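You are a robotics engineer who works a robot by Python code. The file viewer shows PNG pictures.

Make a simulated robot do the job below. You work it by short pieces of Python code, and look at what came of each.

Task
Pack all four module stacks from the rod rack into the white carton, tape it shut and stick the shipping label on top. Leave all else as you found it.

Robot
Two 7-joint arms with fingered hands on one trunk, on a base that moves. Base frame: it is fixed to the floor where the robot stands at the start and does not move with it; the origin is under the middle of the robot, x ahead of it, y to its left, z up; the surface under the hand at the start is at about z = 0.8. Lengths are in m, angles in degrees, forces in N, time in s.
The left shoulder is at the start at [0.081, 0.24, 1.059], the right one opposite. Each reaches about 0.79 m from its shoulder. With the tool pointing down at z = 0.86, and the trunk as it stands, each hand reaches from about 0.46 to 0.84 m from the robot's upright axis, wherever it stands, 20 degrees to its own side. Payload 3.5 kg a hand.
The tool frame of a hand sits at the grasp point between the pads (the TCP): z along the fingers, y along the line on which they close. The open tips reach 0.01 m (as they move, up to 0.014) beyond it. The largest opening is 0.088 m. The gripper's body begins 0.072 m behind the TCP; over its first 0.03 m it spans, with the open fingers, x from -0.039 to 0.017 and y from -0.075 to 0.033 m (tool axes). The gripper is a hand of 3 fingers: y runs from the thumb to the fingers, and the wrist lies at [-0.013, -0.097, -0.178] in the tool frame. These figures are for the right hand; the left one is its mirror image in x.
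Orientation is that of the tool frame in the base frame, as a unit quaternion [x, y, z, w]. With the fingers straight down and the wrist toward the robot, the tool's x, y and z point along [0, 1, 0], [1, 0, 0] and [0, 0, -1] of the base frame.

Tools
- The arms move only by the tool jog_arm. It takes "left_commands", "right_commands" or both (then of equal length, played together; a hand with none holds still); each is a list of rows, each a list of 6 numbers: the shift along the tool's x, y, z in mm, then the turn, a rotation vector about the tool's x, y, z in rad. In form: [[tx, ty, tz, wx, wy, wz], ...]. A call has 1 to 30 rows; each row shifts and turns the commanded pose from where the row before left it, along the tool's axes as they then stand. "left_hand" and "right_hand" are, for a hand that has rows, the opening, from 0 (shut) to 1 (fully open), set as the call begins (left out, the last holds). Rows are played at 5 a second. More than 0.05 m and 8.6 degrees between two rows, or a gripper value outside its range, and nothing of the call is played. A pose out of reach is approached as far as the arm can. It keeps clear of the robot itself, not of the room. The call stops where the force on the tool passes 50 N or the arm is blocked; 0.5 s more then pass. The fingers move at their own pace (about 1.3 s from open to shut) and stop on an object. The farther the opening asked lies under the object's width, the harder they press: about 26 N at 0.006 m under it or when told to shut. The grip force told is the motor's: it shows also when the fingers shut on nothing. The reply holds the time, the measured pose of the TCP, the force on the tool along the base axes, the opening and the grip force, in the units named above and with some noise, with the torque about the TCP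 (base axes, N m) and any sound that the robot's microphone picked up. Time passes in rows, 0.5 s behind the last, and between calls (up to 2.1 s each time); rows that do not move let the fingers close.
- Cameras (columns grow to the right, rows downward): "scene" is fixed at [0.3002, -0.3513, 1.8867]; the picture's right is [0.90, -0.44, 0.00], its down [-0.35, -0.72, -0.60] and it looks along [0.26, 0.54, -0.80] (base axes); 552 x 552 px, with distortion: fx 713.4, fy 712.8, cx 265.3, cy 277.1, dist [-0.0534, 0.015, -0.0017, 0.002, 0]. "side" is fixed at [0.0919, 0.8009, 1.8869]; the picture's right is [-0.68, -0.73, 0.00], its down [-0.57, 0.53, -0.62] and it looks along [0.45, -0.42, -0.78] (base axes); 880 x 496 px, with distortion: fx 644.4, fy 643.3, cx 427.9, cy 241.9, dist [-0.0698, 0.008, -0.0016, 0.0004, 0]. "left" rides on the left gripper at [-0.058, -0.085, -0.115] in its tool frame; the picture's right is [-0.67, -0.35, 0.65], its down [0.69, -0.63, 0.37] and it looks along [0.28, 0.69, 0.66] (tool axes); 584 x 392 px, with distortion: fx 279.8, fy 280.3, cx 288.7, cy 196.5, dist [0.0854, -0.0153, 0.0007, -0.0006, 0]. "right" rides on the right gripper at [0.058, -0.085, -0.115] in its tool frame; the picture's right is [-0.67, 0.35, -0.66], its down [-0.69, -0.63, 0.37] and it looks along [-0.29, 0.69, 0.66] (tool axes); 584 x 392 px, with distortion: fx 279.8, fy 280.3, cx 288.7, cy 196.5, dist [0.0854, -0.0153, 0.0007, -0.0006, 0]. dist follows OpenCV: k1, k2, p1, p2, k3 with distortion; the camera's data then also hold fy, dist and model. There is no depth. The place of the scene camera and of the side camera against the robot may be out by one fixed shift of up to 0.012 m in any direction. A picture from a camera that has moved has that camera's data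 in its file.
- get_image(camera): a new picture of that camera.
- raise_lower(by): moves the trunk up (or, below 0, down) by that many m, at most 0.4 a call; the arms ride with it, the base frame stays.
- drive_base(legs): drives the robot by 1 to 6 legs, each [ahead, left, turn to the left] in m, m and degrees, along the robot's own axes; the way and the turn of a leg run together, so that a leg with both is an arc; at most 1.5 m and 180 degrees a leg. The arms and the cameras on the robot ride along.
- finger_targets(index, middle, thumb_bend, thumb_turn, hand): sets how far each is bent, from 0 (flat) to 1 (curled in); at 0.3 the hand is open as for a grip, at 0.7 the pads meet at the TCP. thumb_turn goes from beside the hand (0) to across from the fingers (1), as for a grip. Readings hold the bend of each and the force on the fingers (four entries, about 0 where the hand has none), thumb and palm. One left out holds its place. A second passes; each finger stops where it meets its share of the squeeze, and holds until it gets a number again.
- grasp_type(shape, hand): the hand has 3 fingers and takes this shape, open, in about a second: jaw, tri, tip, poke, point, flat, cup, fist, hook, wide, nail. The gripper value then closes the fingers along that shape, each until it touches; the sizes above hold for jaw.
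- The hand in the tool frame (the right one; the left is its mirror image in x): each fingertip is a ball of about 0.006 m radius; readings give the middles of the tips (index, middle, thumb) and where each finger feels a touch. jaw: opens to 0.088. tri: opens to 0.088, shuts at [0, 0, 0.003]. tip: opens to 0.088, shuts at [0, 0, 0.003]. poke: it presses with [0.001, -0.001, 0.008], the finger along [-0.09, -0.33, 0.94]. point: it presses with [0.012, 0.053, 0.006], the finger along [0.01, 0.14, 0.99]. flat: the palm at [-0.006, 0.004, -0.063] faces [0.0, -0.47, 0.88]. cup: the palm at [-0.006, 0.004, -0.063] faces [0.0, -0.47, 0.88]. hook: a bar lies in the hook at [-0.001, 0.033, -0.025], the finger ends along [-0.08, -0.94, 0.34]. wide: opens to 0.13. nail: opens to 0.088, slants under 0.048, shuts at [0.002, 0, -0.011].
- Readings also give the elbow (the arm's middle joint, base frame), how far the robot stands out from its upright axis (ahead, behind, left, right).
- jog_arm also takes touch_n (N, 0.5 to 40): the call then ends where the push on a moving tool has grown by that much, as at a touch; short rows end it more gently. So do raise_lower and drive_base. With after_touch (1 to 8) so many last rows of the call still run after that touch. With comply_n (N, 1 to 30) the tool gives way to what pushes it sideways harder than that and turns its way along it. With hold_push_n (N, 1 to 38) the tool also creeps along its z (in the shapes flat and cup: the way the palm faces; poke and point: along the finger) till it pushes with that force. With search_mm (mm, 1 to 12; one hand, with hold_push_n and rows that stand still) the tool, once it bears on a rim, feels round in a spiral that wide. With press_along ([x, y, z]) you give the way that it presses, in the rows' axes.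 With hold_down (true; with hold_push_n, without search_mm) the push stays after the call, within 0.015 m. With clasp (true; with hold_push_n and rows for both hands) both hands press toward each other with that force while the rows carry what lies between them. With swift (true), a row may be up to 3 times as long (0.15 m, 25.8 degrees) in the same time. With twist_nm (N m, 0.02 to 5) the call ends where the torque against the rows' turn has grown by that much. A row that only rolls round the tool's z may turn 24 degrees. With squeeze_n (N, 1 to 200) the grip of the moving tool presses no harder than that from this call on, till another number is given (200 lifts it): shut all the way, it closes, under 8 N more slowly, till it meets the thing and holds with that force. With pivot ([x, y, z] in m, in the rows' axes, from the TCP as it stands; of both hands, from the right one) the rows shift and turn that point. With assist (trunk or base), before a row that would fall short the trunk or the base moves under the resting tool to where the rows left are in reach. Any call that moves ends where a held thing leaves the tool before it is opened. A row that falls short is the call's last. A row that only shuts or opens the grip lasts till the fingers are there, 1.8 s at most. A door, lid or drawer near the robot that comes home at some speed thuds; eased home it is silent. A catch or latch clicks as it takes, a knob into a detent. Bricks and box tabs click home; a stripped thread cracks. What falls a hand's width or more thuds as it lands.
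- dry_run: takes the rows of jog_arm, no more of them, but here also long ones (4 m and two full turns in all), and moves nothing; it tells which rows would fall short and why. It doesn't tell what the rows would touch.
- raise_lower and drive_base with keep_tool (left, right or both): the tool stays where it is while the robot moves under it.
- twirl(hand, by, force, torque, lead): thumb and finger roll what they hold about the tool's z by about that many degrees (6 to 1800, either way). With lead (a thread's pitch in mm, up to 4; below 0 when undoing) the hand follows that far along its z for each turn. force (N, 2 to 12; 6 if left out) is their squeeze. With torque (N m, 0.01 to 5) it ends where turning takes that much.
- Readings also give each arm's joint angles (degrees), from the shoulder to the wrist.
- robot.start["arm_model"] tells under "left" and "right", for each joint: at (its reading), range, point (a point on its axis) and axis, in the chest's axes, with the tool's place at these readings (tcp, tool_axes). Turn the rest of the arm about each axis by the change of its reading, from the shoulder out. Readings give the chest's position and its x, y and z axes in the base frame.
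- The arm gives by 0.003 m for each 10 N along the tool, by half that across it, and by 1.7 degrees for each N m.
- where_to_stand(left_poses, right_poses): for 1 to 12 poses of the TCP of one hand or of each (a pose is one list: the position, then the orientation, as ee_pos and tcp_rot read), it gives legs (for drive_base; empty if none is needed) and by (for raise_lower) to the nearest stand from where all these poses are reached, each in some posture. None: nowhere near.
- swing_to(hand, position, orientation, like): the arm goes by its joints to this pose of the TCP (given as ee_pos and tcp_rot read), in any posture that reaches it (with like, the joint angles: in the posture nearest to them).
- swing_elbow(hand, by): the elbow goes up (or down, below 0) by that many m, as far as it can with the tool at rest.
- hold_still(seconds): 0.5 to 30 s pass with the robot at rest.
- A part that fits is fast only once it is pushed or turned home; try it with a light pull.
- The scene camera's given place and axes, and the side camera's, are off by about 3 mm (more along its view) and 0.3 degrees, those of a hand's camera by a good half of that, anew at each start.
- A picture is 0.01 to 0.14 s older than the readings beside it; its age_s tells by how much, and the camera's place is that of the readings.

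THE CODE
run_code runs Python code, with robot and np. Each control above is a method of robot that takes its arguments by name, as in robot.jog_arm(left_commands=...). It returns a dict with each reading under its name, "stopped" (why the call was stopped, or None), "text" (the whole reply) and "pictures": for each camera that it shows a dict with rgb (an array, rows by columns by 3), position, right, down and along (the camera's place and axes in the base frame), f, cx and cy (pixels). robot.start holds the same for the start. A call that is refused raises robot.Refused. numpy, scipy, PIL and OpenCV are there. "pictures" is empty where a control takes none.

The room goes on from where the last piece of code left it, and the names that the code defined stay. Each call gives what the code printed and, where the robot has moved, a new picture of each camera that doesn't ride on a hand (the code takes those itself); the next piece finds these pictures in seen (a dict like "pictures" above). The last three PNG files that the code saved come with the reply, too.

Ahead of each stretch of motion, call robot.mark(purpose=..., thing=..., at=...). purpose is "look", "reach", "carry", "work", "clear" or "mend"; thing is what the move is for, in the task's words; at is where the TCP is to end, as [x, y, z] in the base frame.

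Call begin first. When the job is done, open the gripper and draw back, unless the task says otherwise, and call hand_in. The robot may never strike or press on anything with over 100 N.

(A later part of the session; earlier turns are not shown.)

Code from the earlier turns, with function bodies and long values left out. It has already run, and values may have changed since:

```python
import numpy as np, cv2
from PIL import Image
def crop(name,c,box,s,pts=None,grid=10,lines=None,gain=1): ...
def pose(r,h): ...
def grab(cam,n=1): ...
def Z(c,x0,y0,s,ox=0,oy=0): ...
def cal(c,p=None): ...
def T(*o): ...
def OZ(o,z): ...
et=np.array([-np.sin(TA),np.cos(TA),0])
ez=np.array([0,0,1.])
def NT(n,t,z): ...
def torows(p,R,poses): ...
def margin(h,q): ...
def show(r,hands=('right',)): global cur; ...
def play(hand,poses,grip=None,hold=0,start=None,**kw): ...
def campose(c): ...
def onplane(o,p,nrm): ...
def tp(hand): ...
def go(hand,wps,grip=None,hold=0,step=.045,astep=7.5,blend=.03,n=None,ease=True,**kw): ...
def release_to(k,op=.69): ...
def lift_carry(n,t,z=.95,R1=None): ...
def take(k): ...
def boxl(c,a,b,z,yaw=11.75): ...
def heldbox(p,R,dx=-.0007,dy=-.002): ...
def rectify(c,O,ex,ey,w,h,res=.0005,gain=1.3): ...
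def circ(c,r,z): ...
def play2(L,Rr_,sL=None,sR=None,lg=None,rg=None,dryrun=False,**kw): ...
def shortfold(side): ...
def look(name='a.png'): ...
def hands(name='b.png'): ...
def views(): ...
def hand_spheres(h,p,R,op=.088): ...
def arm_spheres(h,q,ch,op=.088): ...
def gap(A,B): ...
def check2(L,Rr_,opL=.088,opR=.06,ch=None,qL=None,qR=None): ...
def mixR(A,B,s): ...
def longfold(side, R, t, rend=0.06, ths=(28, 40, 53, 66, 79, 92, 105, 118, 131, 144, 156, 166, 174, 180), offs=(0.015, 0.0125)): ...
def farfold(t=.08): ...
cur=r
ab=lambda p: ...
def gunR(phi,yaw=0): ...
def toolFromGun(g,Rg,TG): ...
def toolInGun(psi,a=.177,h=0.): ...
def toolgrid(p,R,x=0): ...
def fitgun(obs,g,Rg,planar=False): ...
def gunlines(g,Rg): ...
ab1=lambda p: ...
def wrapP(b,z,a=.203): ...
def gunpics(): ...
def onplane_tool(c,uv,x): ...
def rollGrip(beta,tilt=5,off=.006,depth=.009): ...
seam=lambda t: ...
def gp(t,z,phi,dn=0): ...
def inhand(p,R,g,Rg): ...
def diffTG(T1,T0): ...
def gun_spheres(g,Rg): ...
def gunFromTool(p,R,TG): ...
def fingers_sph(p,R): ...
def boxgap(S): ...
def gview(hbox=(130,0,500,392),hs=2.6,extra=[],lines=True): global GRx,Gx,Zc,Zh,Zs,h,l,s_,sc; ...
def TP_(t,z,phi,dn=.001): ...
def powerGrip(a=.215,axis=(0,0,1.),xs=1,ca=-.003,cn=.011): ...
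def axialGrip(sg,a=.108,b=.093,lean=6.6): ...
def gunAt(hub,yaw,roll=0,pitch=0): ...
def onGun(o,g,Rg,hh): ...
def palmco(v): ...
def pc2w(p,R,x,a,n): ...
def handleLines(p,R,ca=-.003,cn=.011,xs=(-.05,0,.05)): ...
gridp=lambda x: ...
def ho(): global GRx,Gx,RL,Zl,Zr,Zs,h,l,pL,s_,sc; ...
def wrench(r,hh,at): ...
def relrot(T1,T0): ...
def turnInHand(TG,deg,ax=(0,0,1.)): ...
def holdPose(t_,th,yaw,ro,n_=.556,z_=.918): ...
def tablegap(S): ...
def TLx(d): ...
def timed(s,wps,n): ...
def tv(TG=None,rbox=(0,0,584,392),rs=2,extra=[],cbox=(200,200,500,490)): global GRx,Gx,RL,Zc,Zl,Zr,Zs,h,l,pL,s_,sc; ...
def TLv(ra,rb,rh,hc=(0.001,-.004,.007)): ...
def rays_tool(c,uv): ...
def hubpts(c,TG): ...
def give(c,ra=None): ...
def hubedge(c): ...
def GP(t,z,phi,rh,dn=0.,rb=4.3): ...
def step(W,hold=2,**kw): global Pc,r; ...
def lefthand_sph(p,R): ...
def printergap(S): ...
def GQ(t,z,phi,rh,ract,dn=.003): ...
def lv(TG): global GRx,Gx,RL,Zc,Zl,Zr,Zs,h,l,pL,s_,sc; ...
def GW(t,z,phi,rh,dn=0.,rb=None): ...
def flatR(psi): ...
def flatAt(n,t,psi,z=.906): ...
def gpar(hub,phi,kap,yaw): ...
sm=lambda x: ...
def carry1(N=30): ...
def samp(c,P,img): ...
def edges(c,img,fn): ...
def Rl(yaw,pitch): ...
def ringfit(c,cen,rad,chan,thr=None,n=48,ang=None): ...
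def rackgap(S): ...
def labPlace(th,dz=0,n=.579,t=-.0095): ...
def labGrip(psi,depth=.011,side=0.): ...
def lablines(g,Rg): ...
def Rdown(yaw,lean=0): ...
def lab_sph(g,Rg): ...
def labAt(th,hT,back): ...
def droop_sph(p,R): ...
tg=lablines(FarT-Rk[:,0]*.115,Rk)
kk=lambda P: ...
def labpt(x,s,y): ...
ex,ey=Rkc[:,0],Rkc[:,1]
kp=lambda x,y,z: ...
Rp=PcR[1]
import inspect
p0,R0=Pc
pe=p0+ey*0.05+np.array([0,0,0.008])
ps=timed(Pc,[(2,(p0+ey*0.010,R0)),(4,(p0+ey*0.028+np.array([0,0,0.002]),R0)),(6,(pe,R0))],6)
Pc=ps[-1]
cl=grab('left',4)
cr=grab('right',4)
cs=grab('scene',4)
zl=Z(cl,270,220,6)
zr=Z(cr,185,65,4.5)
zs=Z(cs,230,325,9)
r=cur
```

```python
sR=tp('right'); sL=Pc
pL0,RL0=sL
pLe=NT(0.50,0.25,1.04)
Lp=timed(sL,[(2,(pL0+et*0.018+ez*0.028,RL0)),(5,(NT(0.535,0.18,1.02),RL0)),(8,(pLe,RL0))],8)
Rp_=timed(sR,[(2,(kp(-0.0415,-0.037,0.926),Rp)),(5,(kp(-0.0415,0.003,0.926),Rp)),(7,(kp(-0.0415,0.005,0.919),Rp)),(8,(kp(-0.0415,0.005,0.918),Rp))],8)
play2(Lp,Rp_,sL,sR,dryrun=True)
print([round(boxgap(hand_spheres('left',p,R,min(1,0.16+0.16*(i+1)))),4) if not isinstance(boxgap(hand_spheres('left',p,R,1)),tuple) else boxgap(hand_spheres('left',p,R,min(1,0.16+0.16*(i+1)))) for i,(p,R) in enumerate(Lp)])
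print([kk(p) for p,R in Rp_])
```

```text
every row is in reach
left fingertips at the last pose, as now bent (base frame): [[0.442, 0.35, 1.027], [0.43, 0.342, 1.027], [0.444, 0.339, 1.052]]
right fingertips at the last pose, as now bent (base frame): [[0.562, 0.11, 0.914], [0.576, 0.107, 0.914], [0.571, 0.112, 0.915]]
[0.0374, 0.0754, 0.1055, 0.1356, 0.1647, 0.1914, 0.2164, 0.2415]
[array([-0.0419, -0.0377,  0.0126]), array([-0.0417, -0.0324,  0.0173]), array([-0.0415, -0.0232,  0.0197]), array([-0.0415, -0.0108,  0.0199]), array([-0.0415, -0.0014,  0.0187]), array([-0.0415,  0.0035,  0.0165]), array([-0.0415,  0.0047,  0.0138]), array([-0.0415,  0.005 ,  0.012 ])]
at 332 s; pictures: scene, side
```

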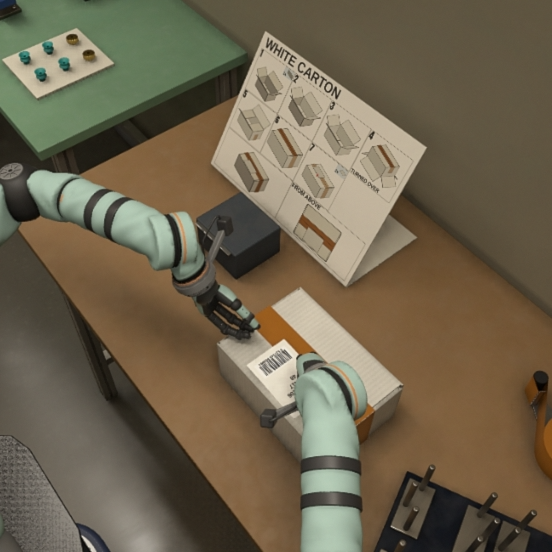

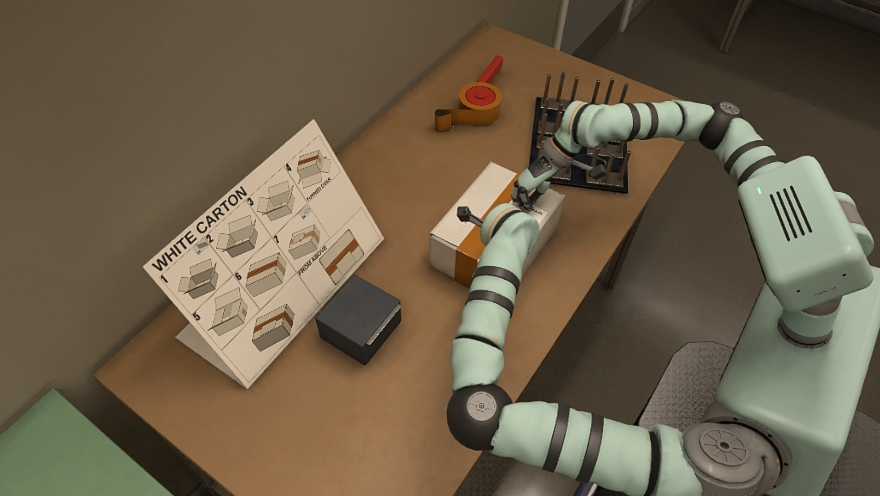

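```python
sR2=(sR[0]-ez*0.0033,sR[1])
Rp_=[(kp(-0.0415,-0.039,0.918),Rp),(kp(-0.0415,-0.036,0.925),Rp),(kp(-0.0415,-0.026,0.927),Rp),(kp(-0.0415,-0.012,0.927),Rp),(kp(-0.0415,-0.001,0.925),Rp),(kp(-0.0415,0.004,0.922),Rp),(kp(-0.0415,0.005,0.919),Rp),(kp(-0.0415,0.005,0.917),Rp)]
robot.mark(purpose='work',thing='shipping label (press it down)',at=list(map(float,kp(-0.0415,0.005,0.913))))
r=play2(Lp,Rp_,sL,sR2,lg=1.0)
Pc=Lp[-1]
c0=grab('right',1)
r=show(robot.jog_arm(right_commands=[[0.]*6]*8,hold_push_n=12,hold_down=True))
cr=grab('right',3); cl=grab('left',3)
crop('a.png',cal(c0),(130,60,400,392),3,lines=tg)
crop('b.png',cal(cr),(130,60,400,392),3,lines=tg)
crop('c.png',cal(cl),(200,150,500,392),3,lines=tg)
```

```text
t 334.5 stopped: None | base [-0.0233, 0.1044, 11.7]
left ntz [0.4978 0.2499 1.0405] z [ 0.4  -0.8  -0.44] y [-0.18  0.4  -0.9 ] F [-0.6  0.7 -0.3] M [ 0.01 -0.02  0.02] w 0.0808 g 0.1 ff [0.0, 0.0, 0.0, 0.0, 0.0, 0.1] q [  93   81  -50  118  136  -92 -153]
right ntz [ 0.5785 -0.0058  0.9182] z [ 0. -0. -1.] y [ 0.57  0.82 -0.  ] F [0.4 0.  0.1] M [0.03 0.   0.  ] w 0.0001 g 25.5 ff [0.1, 0.0, 0.0, 0.0, 0.1, 0.1] q [ 84  60 -55  98 108 -74  21]
  > left joints allow a turn about the tool's z of: [40.0, -230.0]
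  > right joints allow a turn about the tool's z of: [150.0, -80.0]
t 336.6 stopped: None | base [-0.0233, 0.1043, 11.7]
right ntz [ 0.5786 -0.0048  0.9141] z [ 0. -0. -1.] y [0.57 0.82 0.  ] F [ 0.3 -1.1 12.2] M [-0.05  0.01  0.01] w 0.0001 g 26.3 ff [0.1, 0.0, 0.1, 0.0, 0.0, 0.0] q [ 83  59 -55  98 107 -73  21]
  > left_mean force: [-0.06, 0.06, -0.18]
  > right_mean force: [-0.16, -0.37, 9.76]
  > right_still pressing with: 12
  > right joints allow a turn about the tool's z of: [150.0, -80.0]
at 338 s; pictures: scene, side, a.png, b.png, c.png
```

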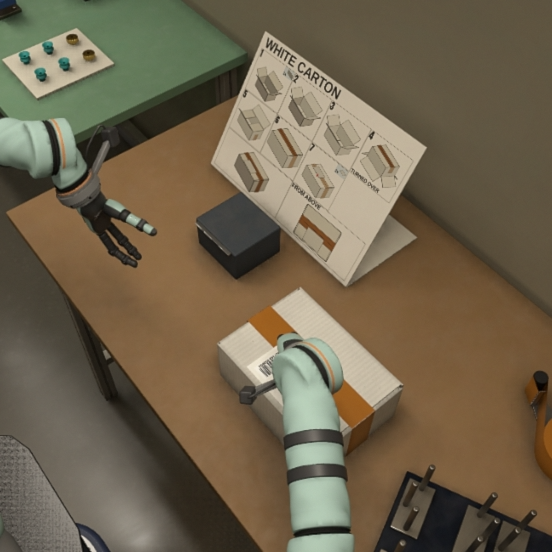

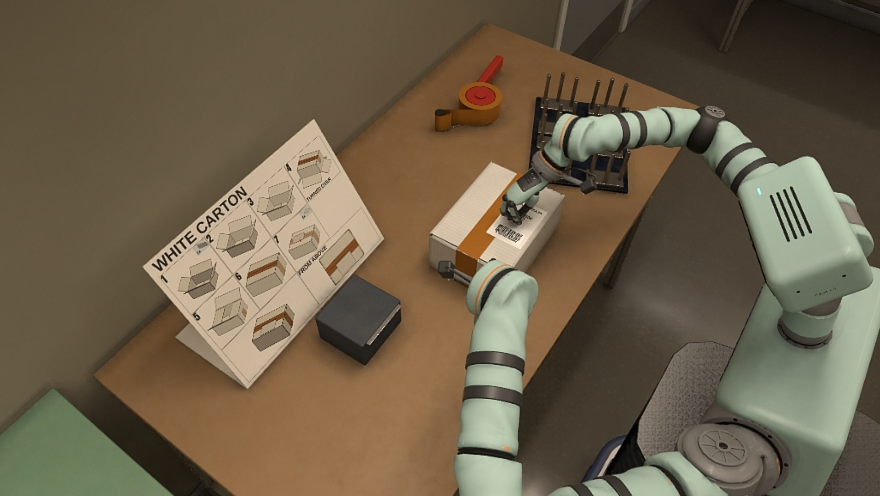

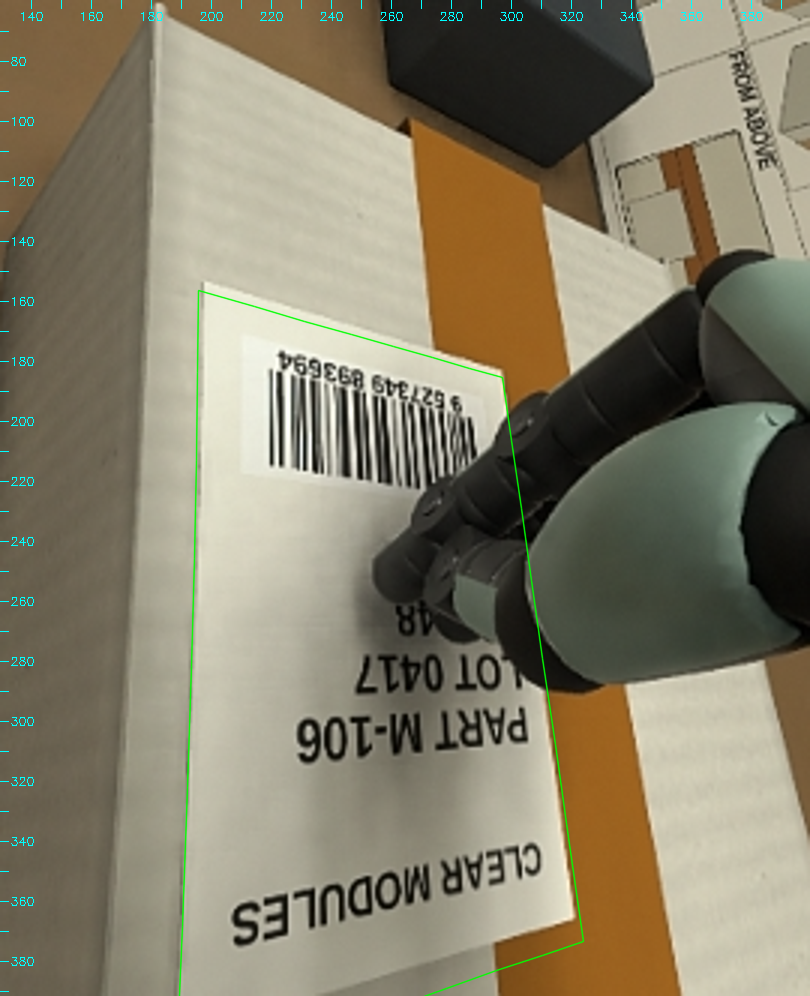

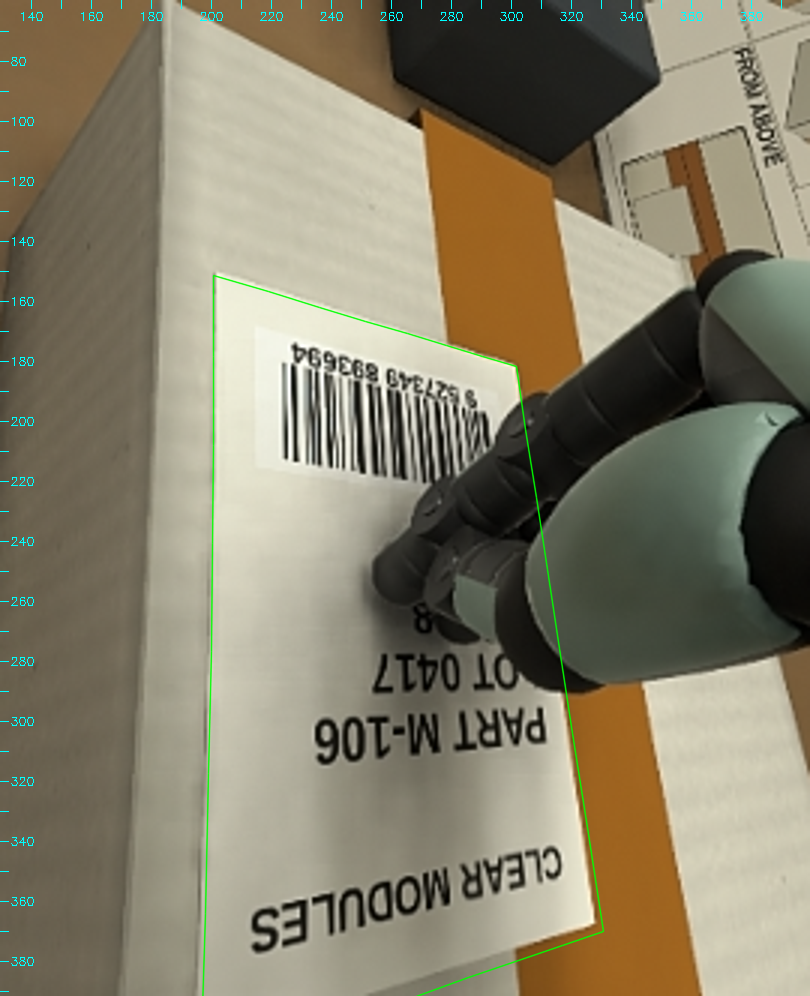

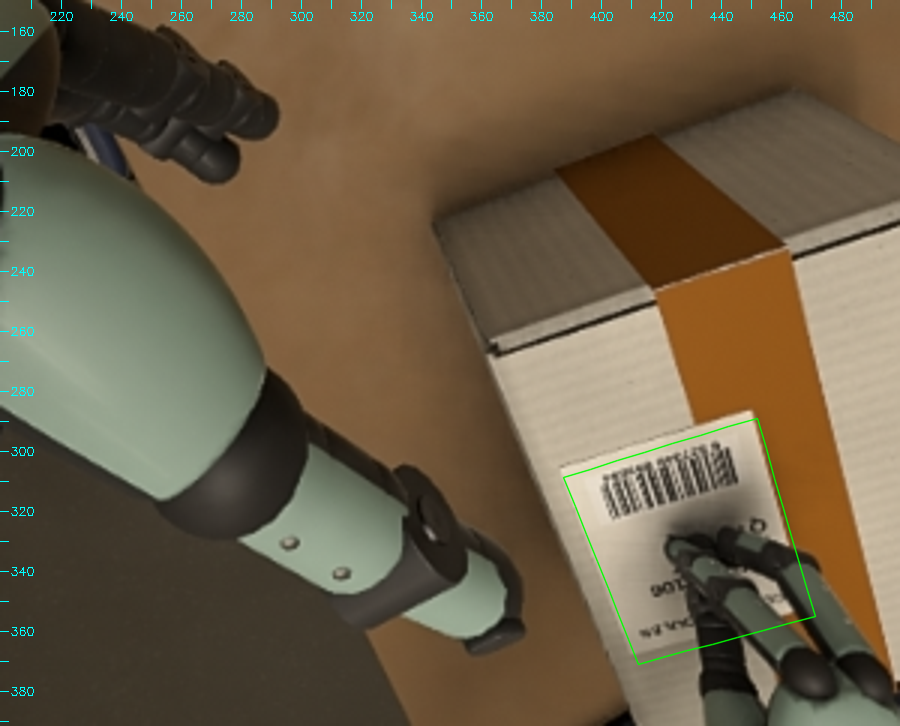

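```python
def wiperows(dv,n,R):
    d=R.T@np.array(dv)*1000/n
    return [[float(d[0]),float(d[1]),0.,0.,0.,0.]]*n
p,R=tp('right')
robot.mark(purpose='work',thing='shipping label (smooth it down)',at=list(map(float,kp(-0.0415,0.047,0.913))))
r=show(robot.jog_arm(right_commands=wiperows(ey*0.014,3,R),hold_push_n=10,hold_down=True))
cr2=grab('right',3); cl2=grab('left',3)
crop('b.png',cal(cr2),(130,60,400,392),3,lines=tg)
crop('c.png',cal(cl2),(350,260,500,392),6,lines=tg)
crop('a.png',cal(cl),(350,260,500,392),6,lines=tg)
```

```text
t 341.1 stopped: None | base [-0.0233, 0.1043, 11.7]
right ntz [0.5771 0.0065 0.9124] z [ 0. -0. -1.] y [ 0.57  0.82 -0.  ] F [-0.8 -3.6  9.6] M [-0.04  0.03  0.  ] w 0.0001 g 26.2 ff [0.0, 0.1, 0.0, 0.0, 0.0, 0.0] q [ 84  58 -55  98 106 -73  23]
  > right_still pressing with: 10
  > right joints allow a turn about the tool's z of: [140.0, -80.0]
at 342 s; pictures: scene, side, b.png, c.png, a.png
```

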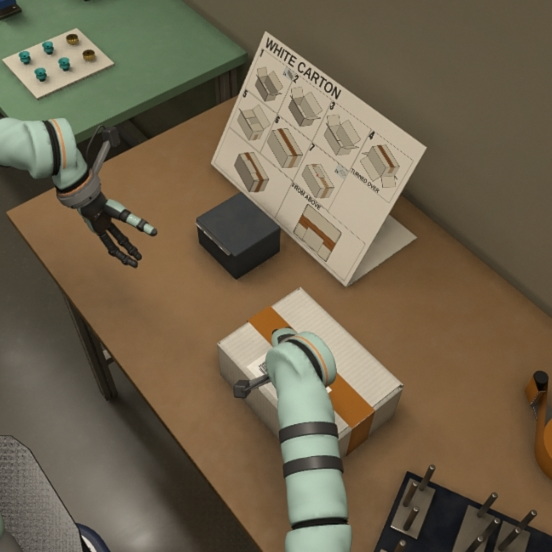

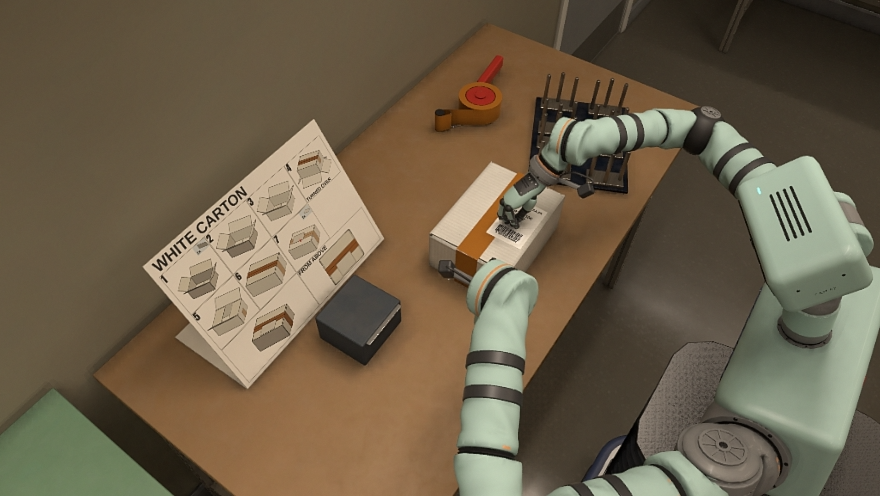

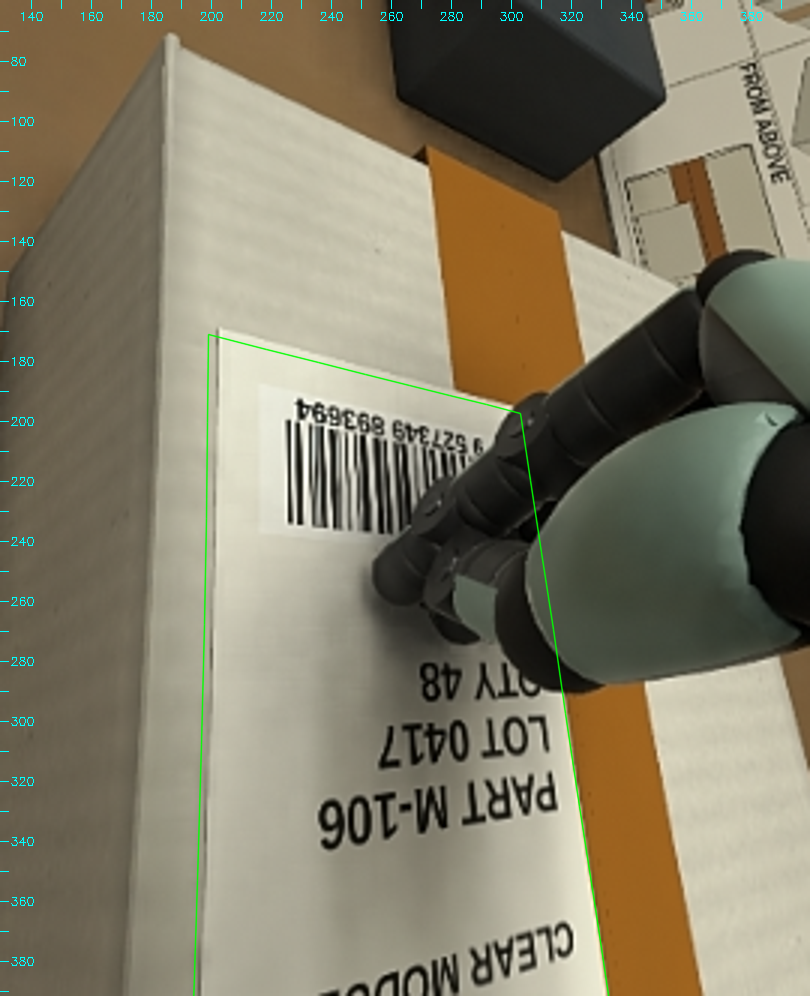

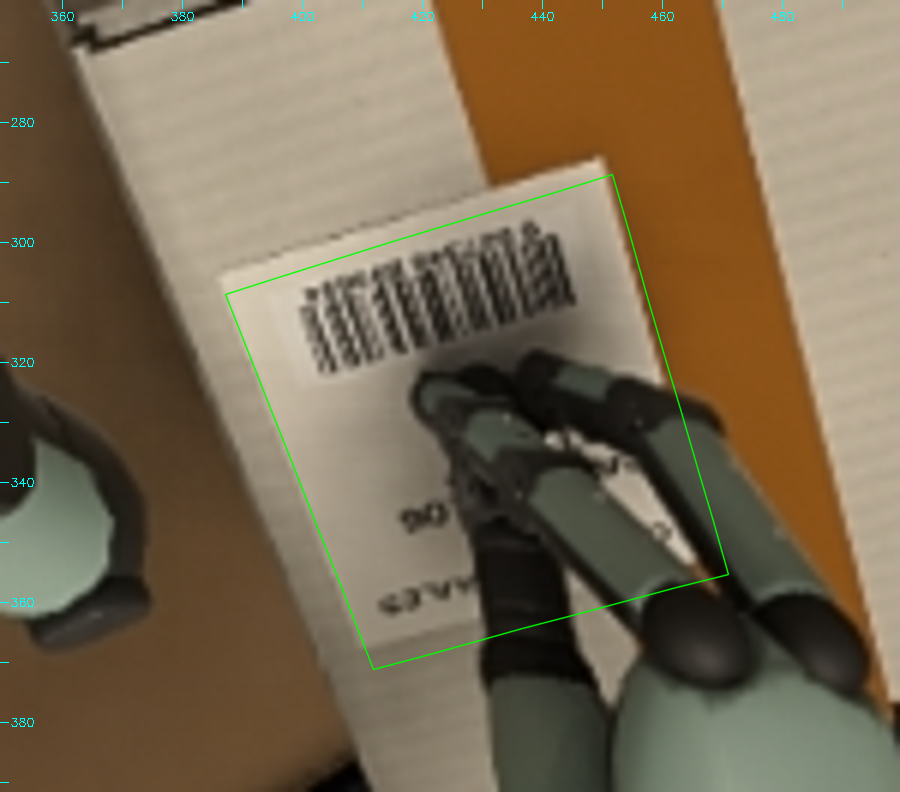

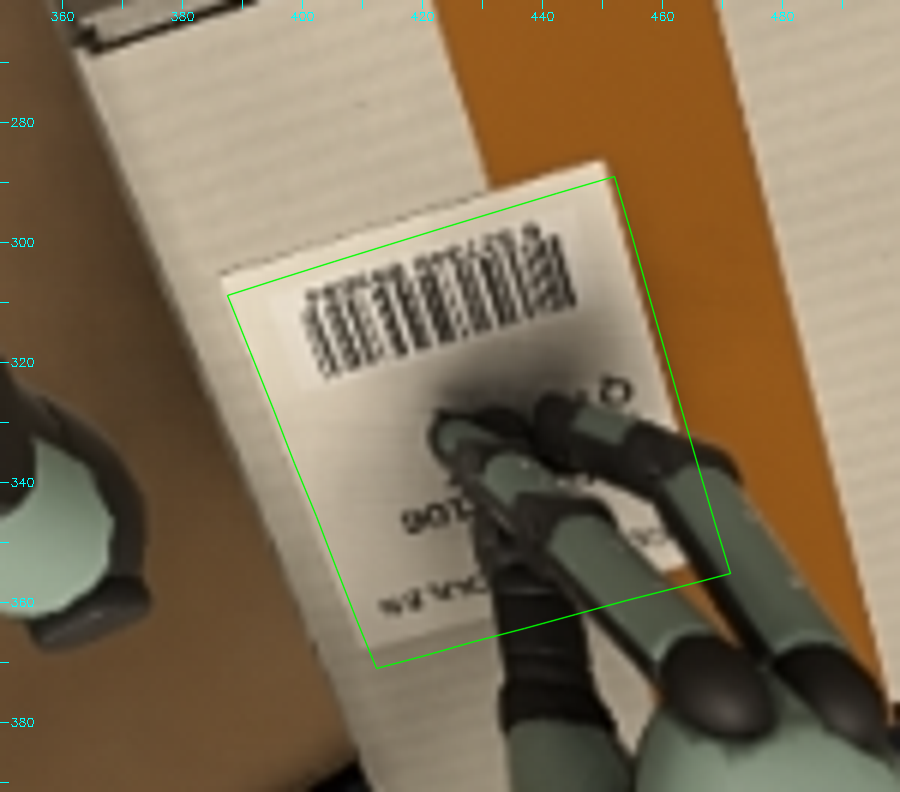

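```python
p,R=tp('right'); k0=kk(p); print(k0)
w=np.array([[k0[0],k0[1]],[-0.042,0.050],[-0.063,0.052],[-0.064,-0.043],[-0.020,-0.043],[-0.020,0.050]])
seg=np.linalg.norm(np.diff(w,axis=0),axis=1); s=np.r_[0,np.cumsum(seg)]
n=24
ss=np.linspace(0,s[-1],n+1)
pts=[]
for i,x in enumerate(ss):
    b=0.006*min(1,i,n-i); xs=np.clip(x+np.linspace(-b,b,5),0,s[-1])
    pts.append([np.interp(xs,s,w[:,0]).mean(),np.interp(xs,s,w[:,1]).mean()])
pts=np.array(pts); print(pts.round(3).tolist())
rows=[]
for d in np.diff(pts,axis=0):
    v=R.T@(ex*d[0]+ey*d[1])*1000; rows.append([float(v[0]),float(v[1]),0.,0.,0.,0.])
print(robot.dry_run(right_commands=rows)['text'])
robot.mark(purpose='work',thing='shipping label (smooth it down)',at=list(map(float,kp(-0.020,0.050,0.913))))
r=show(robot.jog_arm(right_commands=rows,hold_push_n=9))
print(kk(pose(r,'right')[0]))
cr2=grab('right',3); cl2=grab('left',3)
crop('b.png',cal(cr2),(100,100,400,392),3,lines=tg)
crop('c.png',cal(cl2),(330,160,540,392),4,lines=tg)
```

```text
[-0.0408  0.0173  0.007 ]
[[-0.041, 0.017], [-0.041, 0.029], [-0.042, 0.041], [-0.046, 0.05], [-0.057, 0.051], [-0.063, 0.046], [-0.063, 0.034], [-0.063, 0.022], [-0.063, 0.011], [-0.064, -0.001], [-0.064, -0.013], [-0.064, -0.025], [-0.064, -0.037], [-0.058, -0.043], [-0.046, -0.043], [-0.034, -0.043], [-0.023, -0.042], [-0.02, -0.033], [-0.02, -0.021], [-0.02, -0.01], [-0.02, 0.002], [-0.02, 0.014], [-0.02, 0.026], [-0.02, 0.038], [-0.02, 0.05]]
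every row is in reach
right fingertips at the last pose, as now bent (base frame): [[0.572, 0.161, 0.907], [0.586, 0.157, 0.907], [0.581, 0.163, 0.908]]
t 350.2 stopped: None | base [-0.0233, 0.1043, 11.7]
right ntz [0.5996 0.0395 0.9131] z [ 0.   -0.01 -1.  ] y [ 0.57  0.82 -0.  ] F [-0.1 -4.7 10.8] M [-0.05  0.   -0.01] w 0.0001 g 25.9 ff [0.0, 0.1, 0.0, 0.1, 0.1, 0.1] q [ 88  51 -57  91 104 -74  23]
  > right joints allow a turn about the tool's z of: [140.0, -80.0]
[-0.0195  0.0496  0.0071]
at 351 s; pictures: scene, side, b.png, c.png
```

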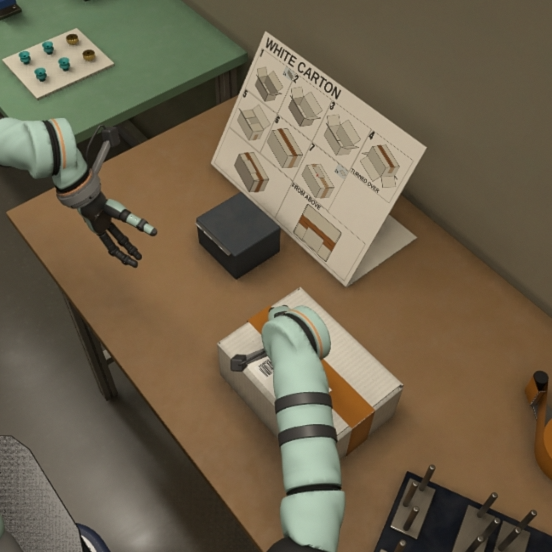

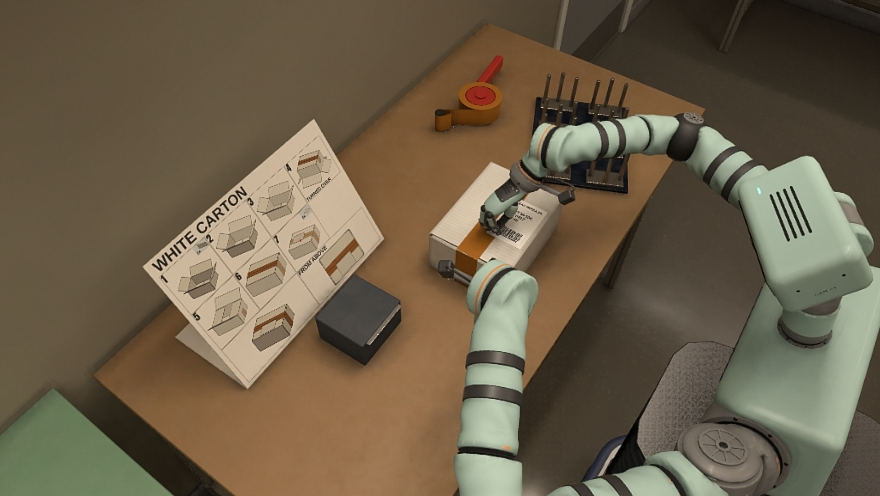

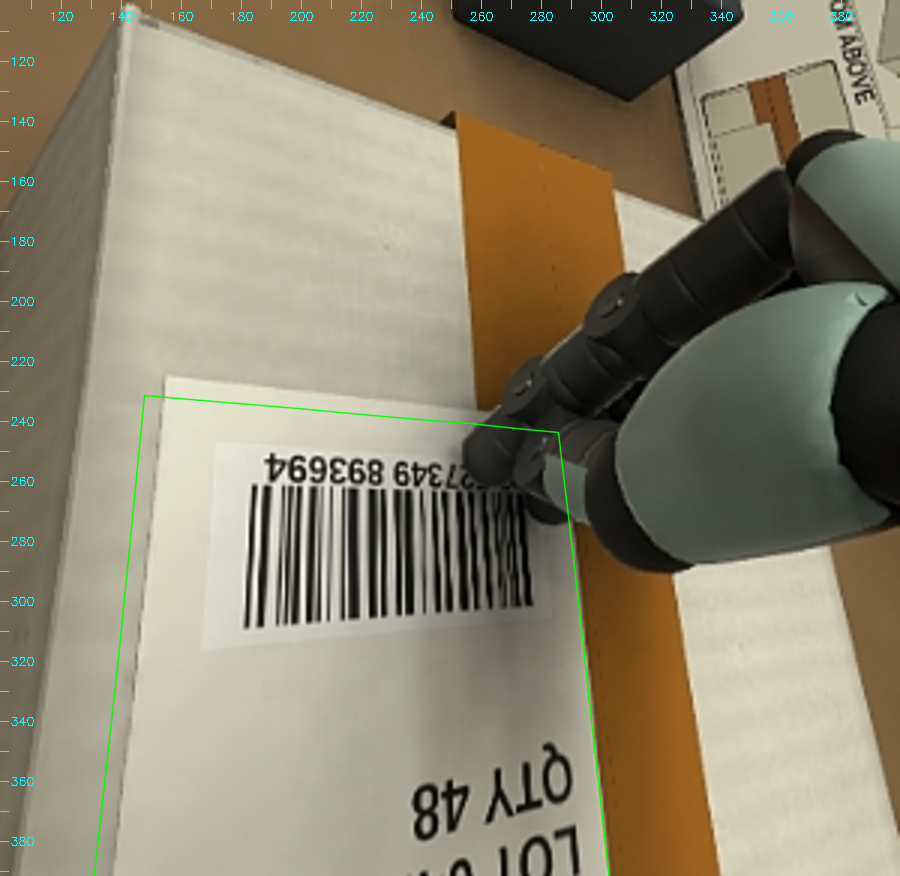

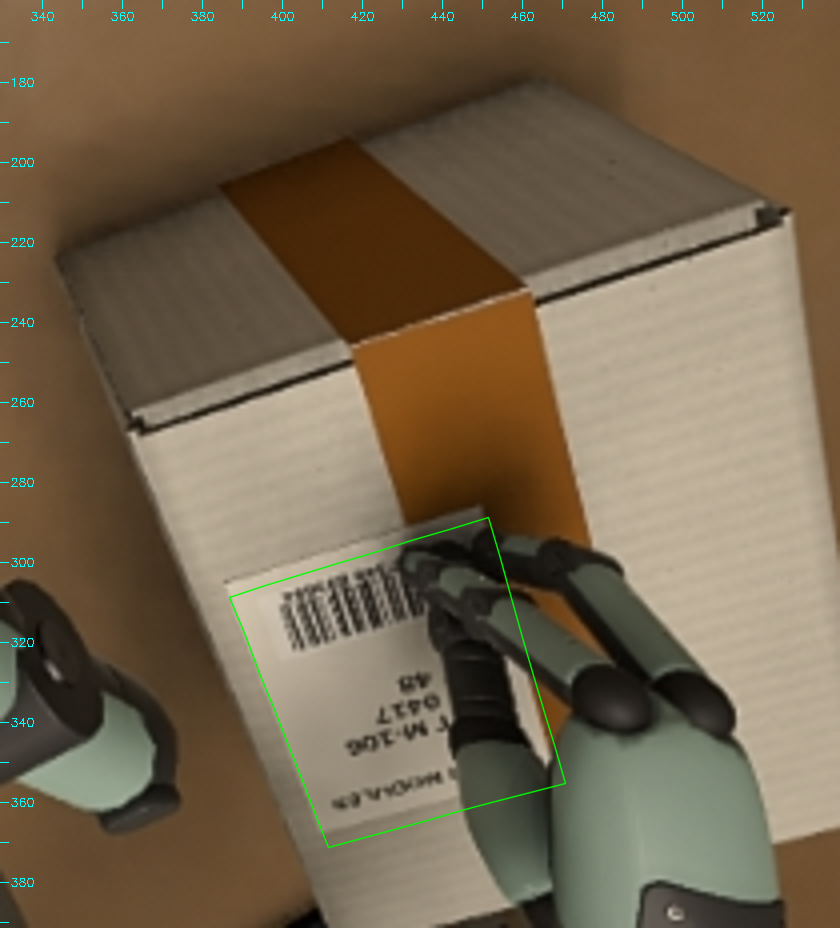

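```python
s=tp('right'); s=(s[0]-ez*0.003,s[1])
pe=NT(0.47,-0.18,1.05)
ps=timed(s,[(2,(s[0]+ez*0.04,Rp)),(5,(NT(0.555,-0.035,1.02),Rp)),(9,(NT(0.478,-0.165,1.05),Rp)),(10,(pe,Rp))],10)
rows=torows(*s,ps)
d=robot.dry_run(right_commands=rows)['text']; print(d)
print([np.round(np.linalg.norm(x[:3]),1) for x in rows])
if d.startswith('every row is in reach'):
    robot.mark(purpose='clear',thing='shipping label',at=list(map(float,pe)))
    r=play('right',ps,grip=1.0,start=s)
    cs=grab('scene',4); cd=grab('side',4); cr=grab('right',3); cl=grab('left',3)
    crop('a.png',cal(cs),(200,275,420,470),4.5)
    crop('b.png',cal(cd),(400,40,650,310),3.6)
    crop('c.png',cal(cr),(0,0,584,392),1.8)
```

```text
every row is in reach
right fingertips at the last pose, as now bent (base frame): [[0.49, -0.082, 1.049], [0.504, -0.086, 1.049], [0.498, -0.08, 1.05]]
[np.float64(20.0), np.float64(23.8), np.float64(30.2), np.float64(36.7), np.float64(37.2), np.float64(37.4), np.float64(38.3), np.float64(37.6), np.float64(32.8), np.float64(23.3)]
t 356.4 stopped: None | base [-0.0233, 0.1044, 11.7]
right ntz [ 0.4691 -0.1846  1.05  ] z [-0. -0. -1.] y [ 0.57  0.82 -0.  ] F [ 1.  -0.1  0.6] M [ 0.04 -0.02  0.03] w 0.1298 g 0.0 ff [0.0, 0.0, 0.0, 0.0, 0.0, 0.0] q [ 78 100 -40 110 147 -84   5]
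  > right joints allow a turn about the tool's z of: [110.0, -30.0]
at 359 s; pictures: scene, side, a.png, b.png, c.png
```

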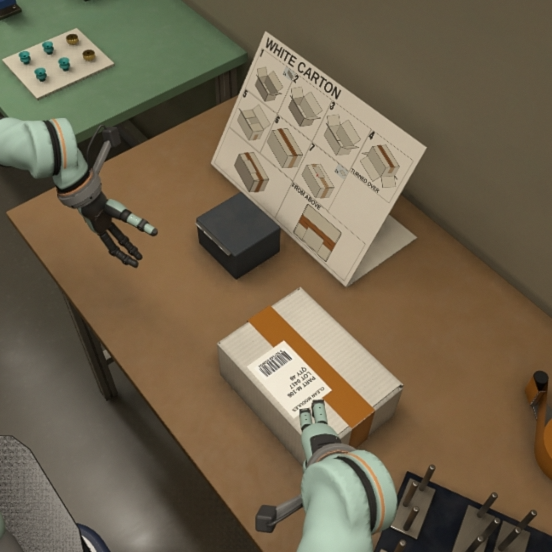

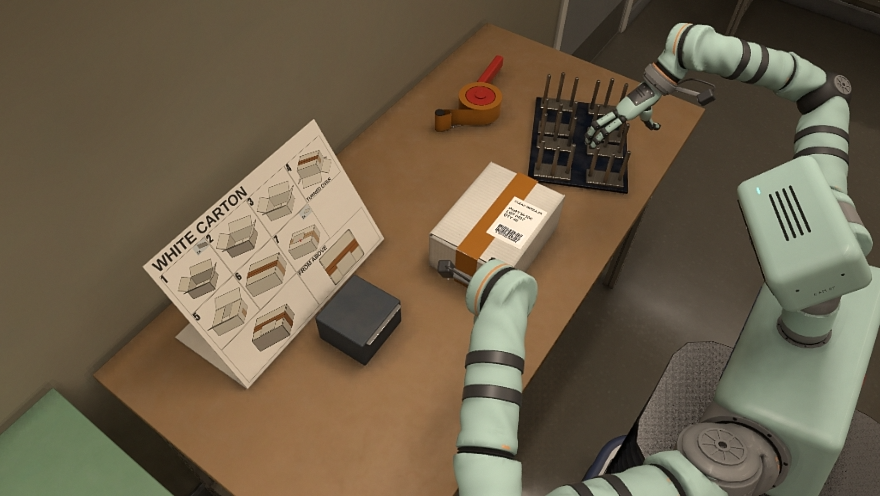

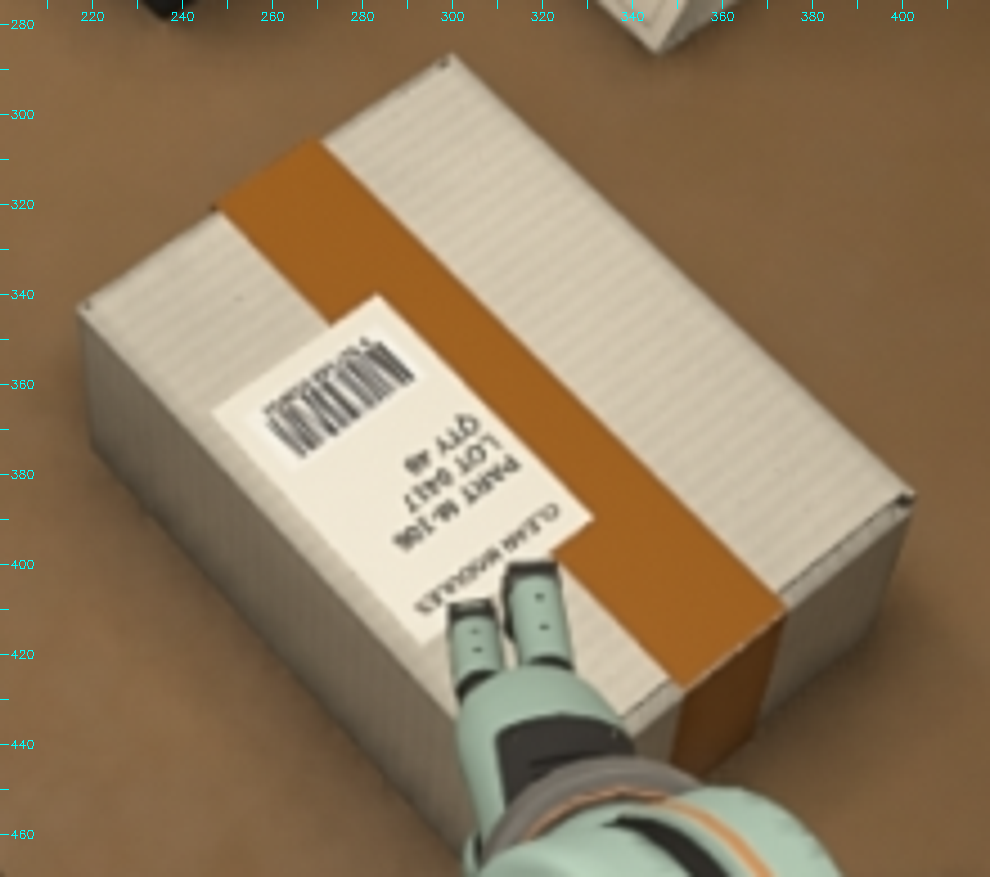

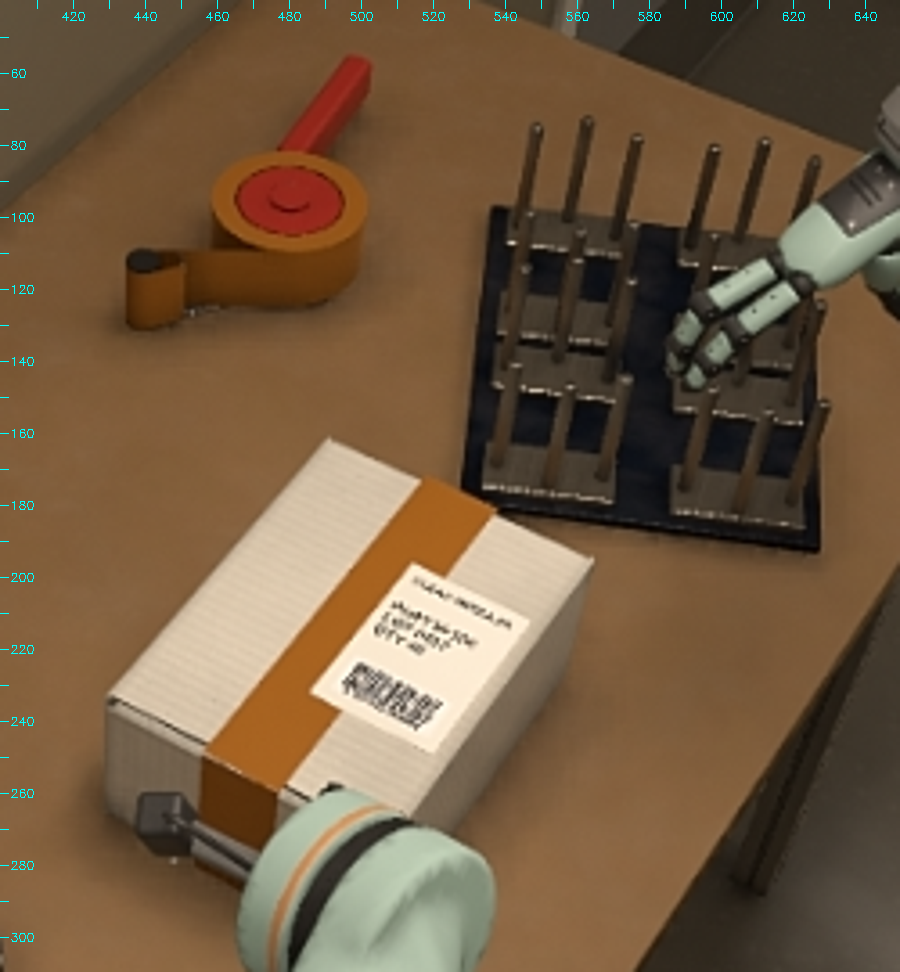

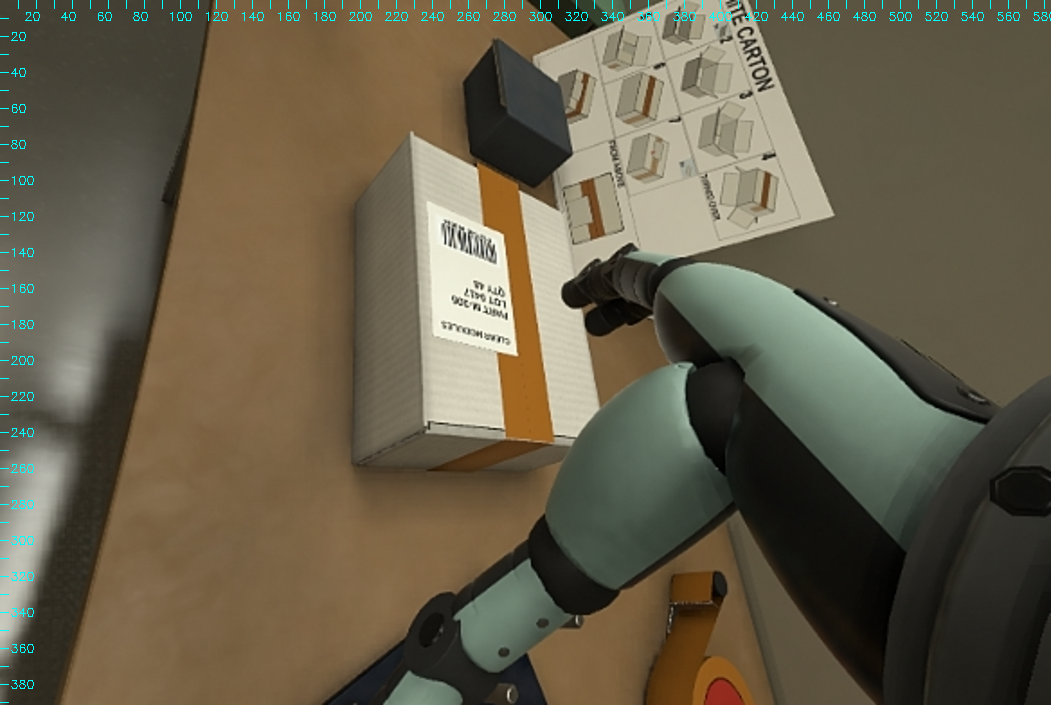

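```python
s0=robot.start['pictures']
for nm,c,fn in (('scene',cs,'a.png'),('side',cd,'b.png')):
    A=np.asarray(s0[nm]['rgb'],float); B=c['rgb']
    Dm=np.clip(np.abs(A-B)*3,0,255)
    im=np.concatenate([A,B,Dm],axis=1 if nm=='scene' else 0)
    Image.fromarray(im.clip(0,255).astype(np.uint8)).save(fn)
crop('c.png',cal(cl),(0,0,584,392),1.8)
```

```text
at 359 s; pictures: a.png, b.png, c.png
```

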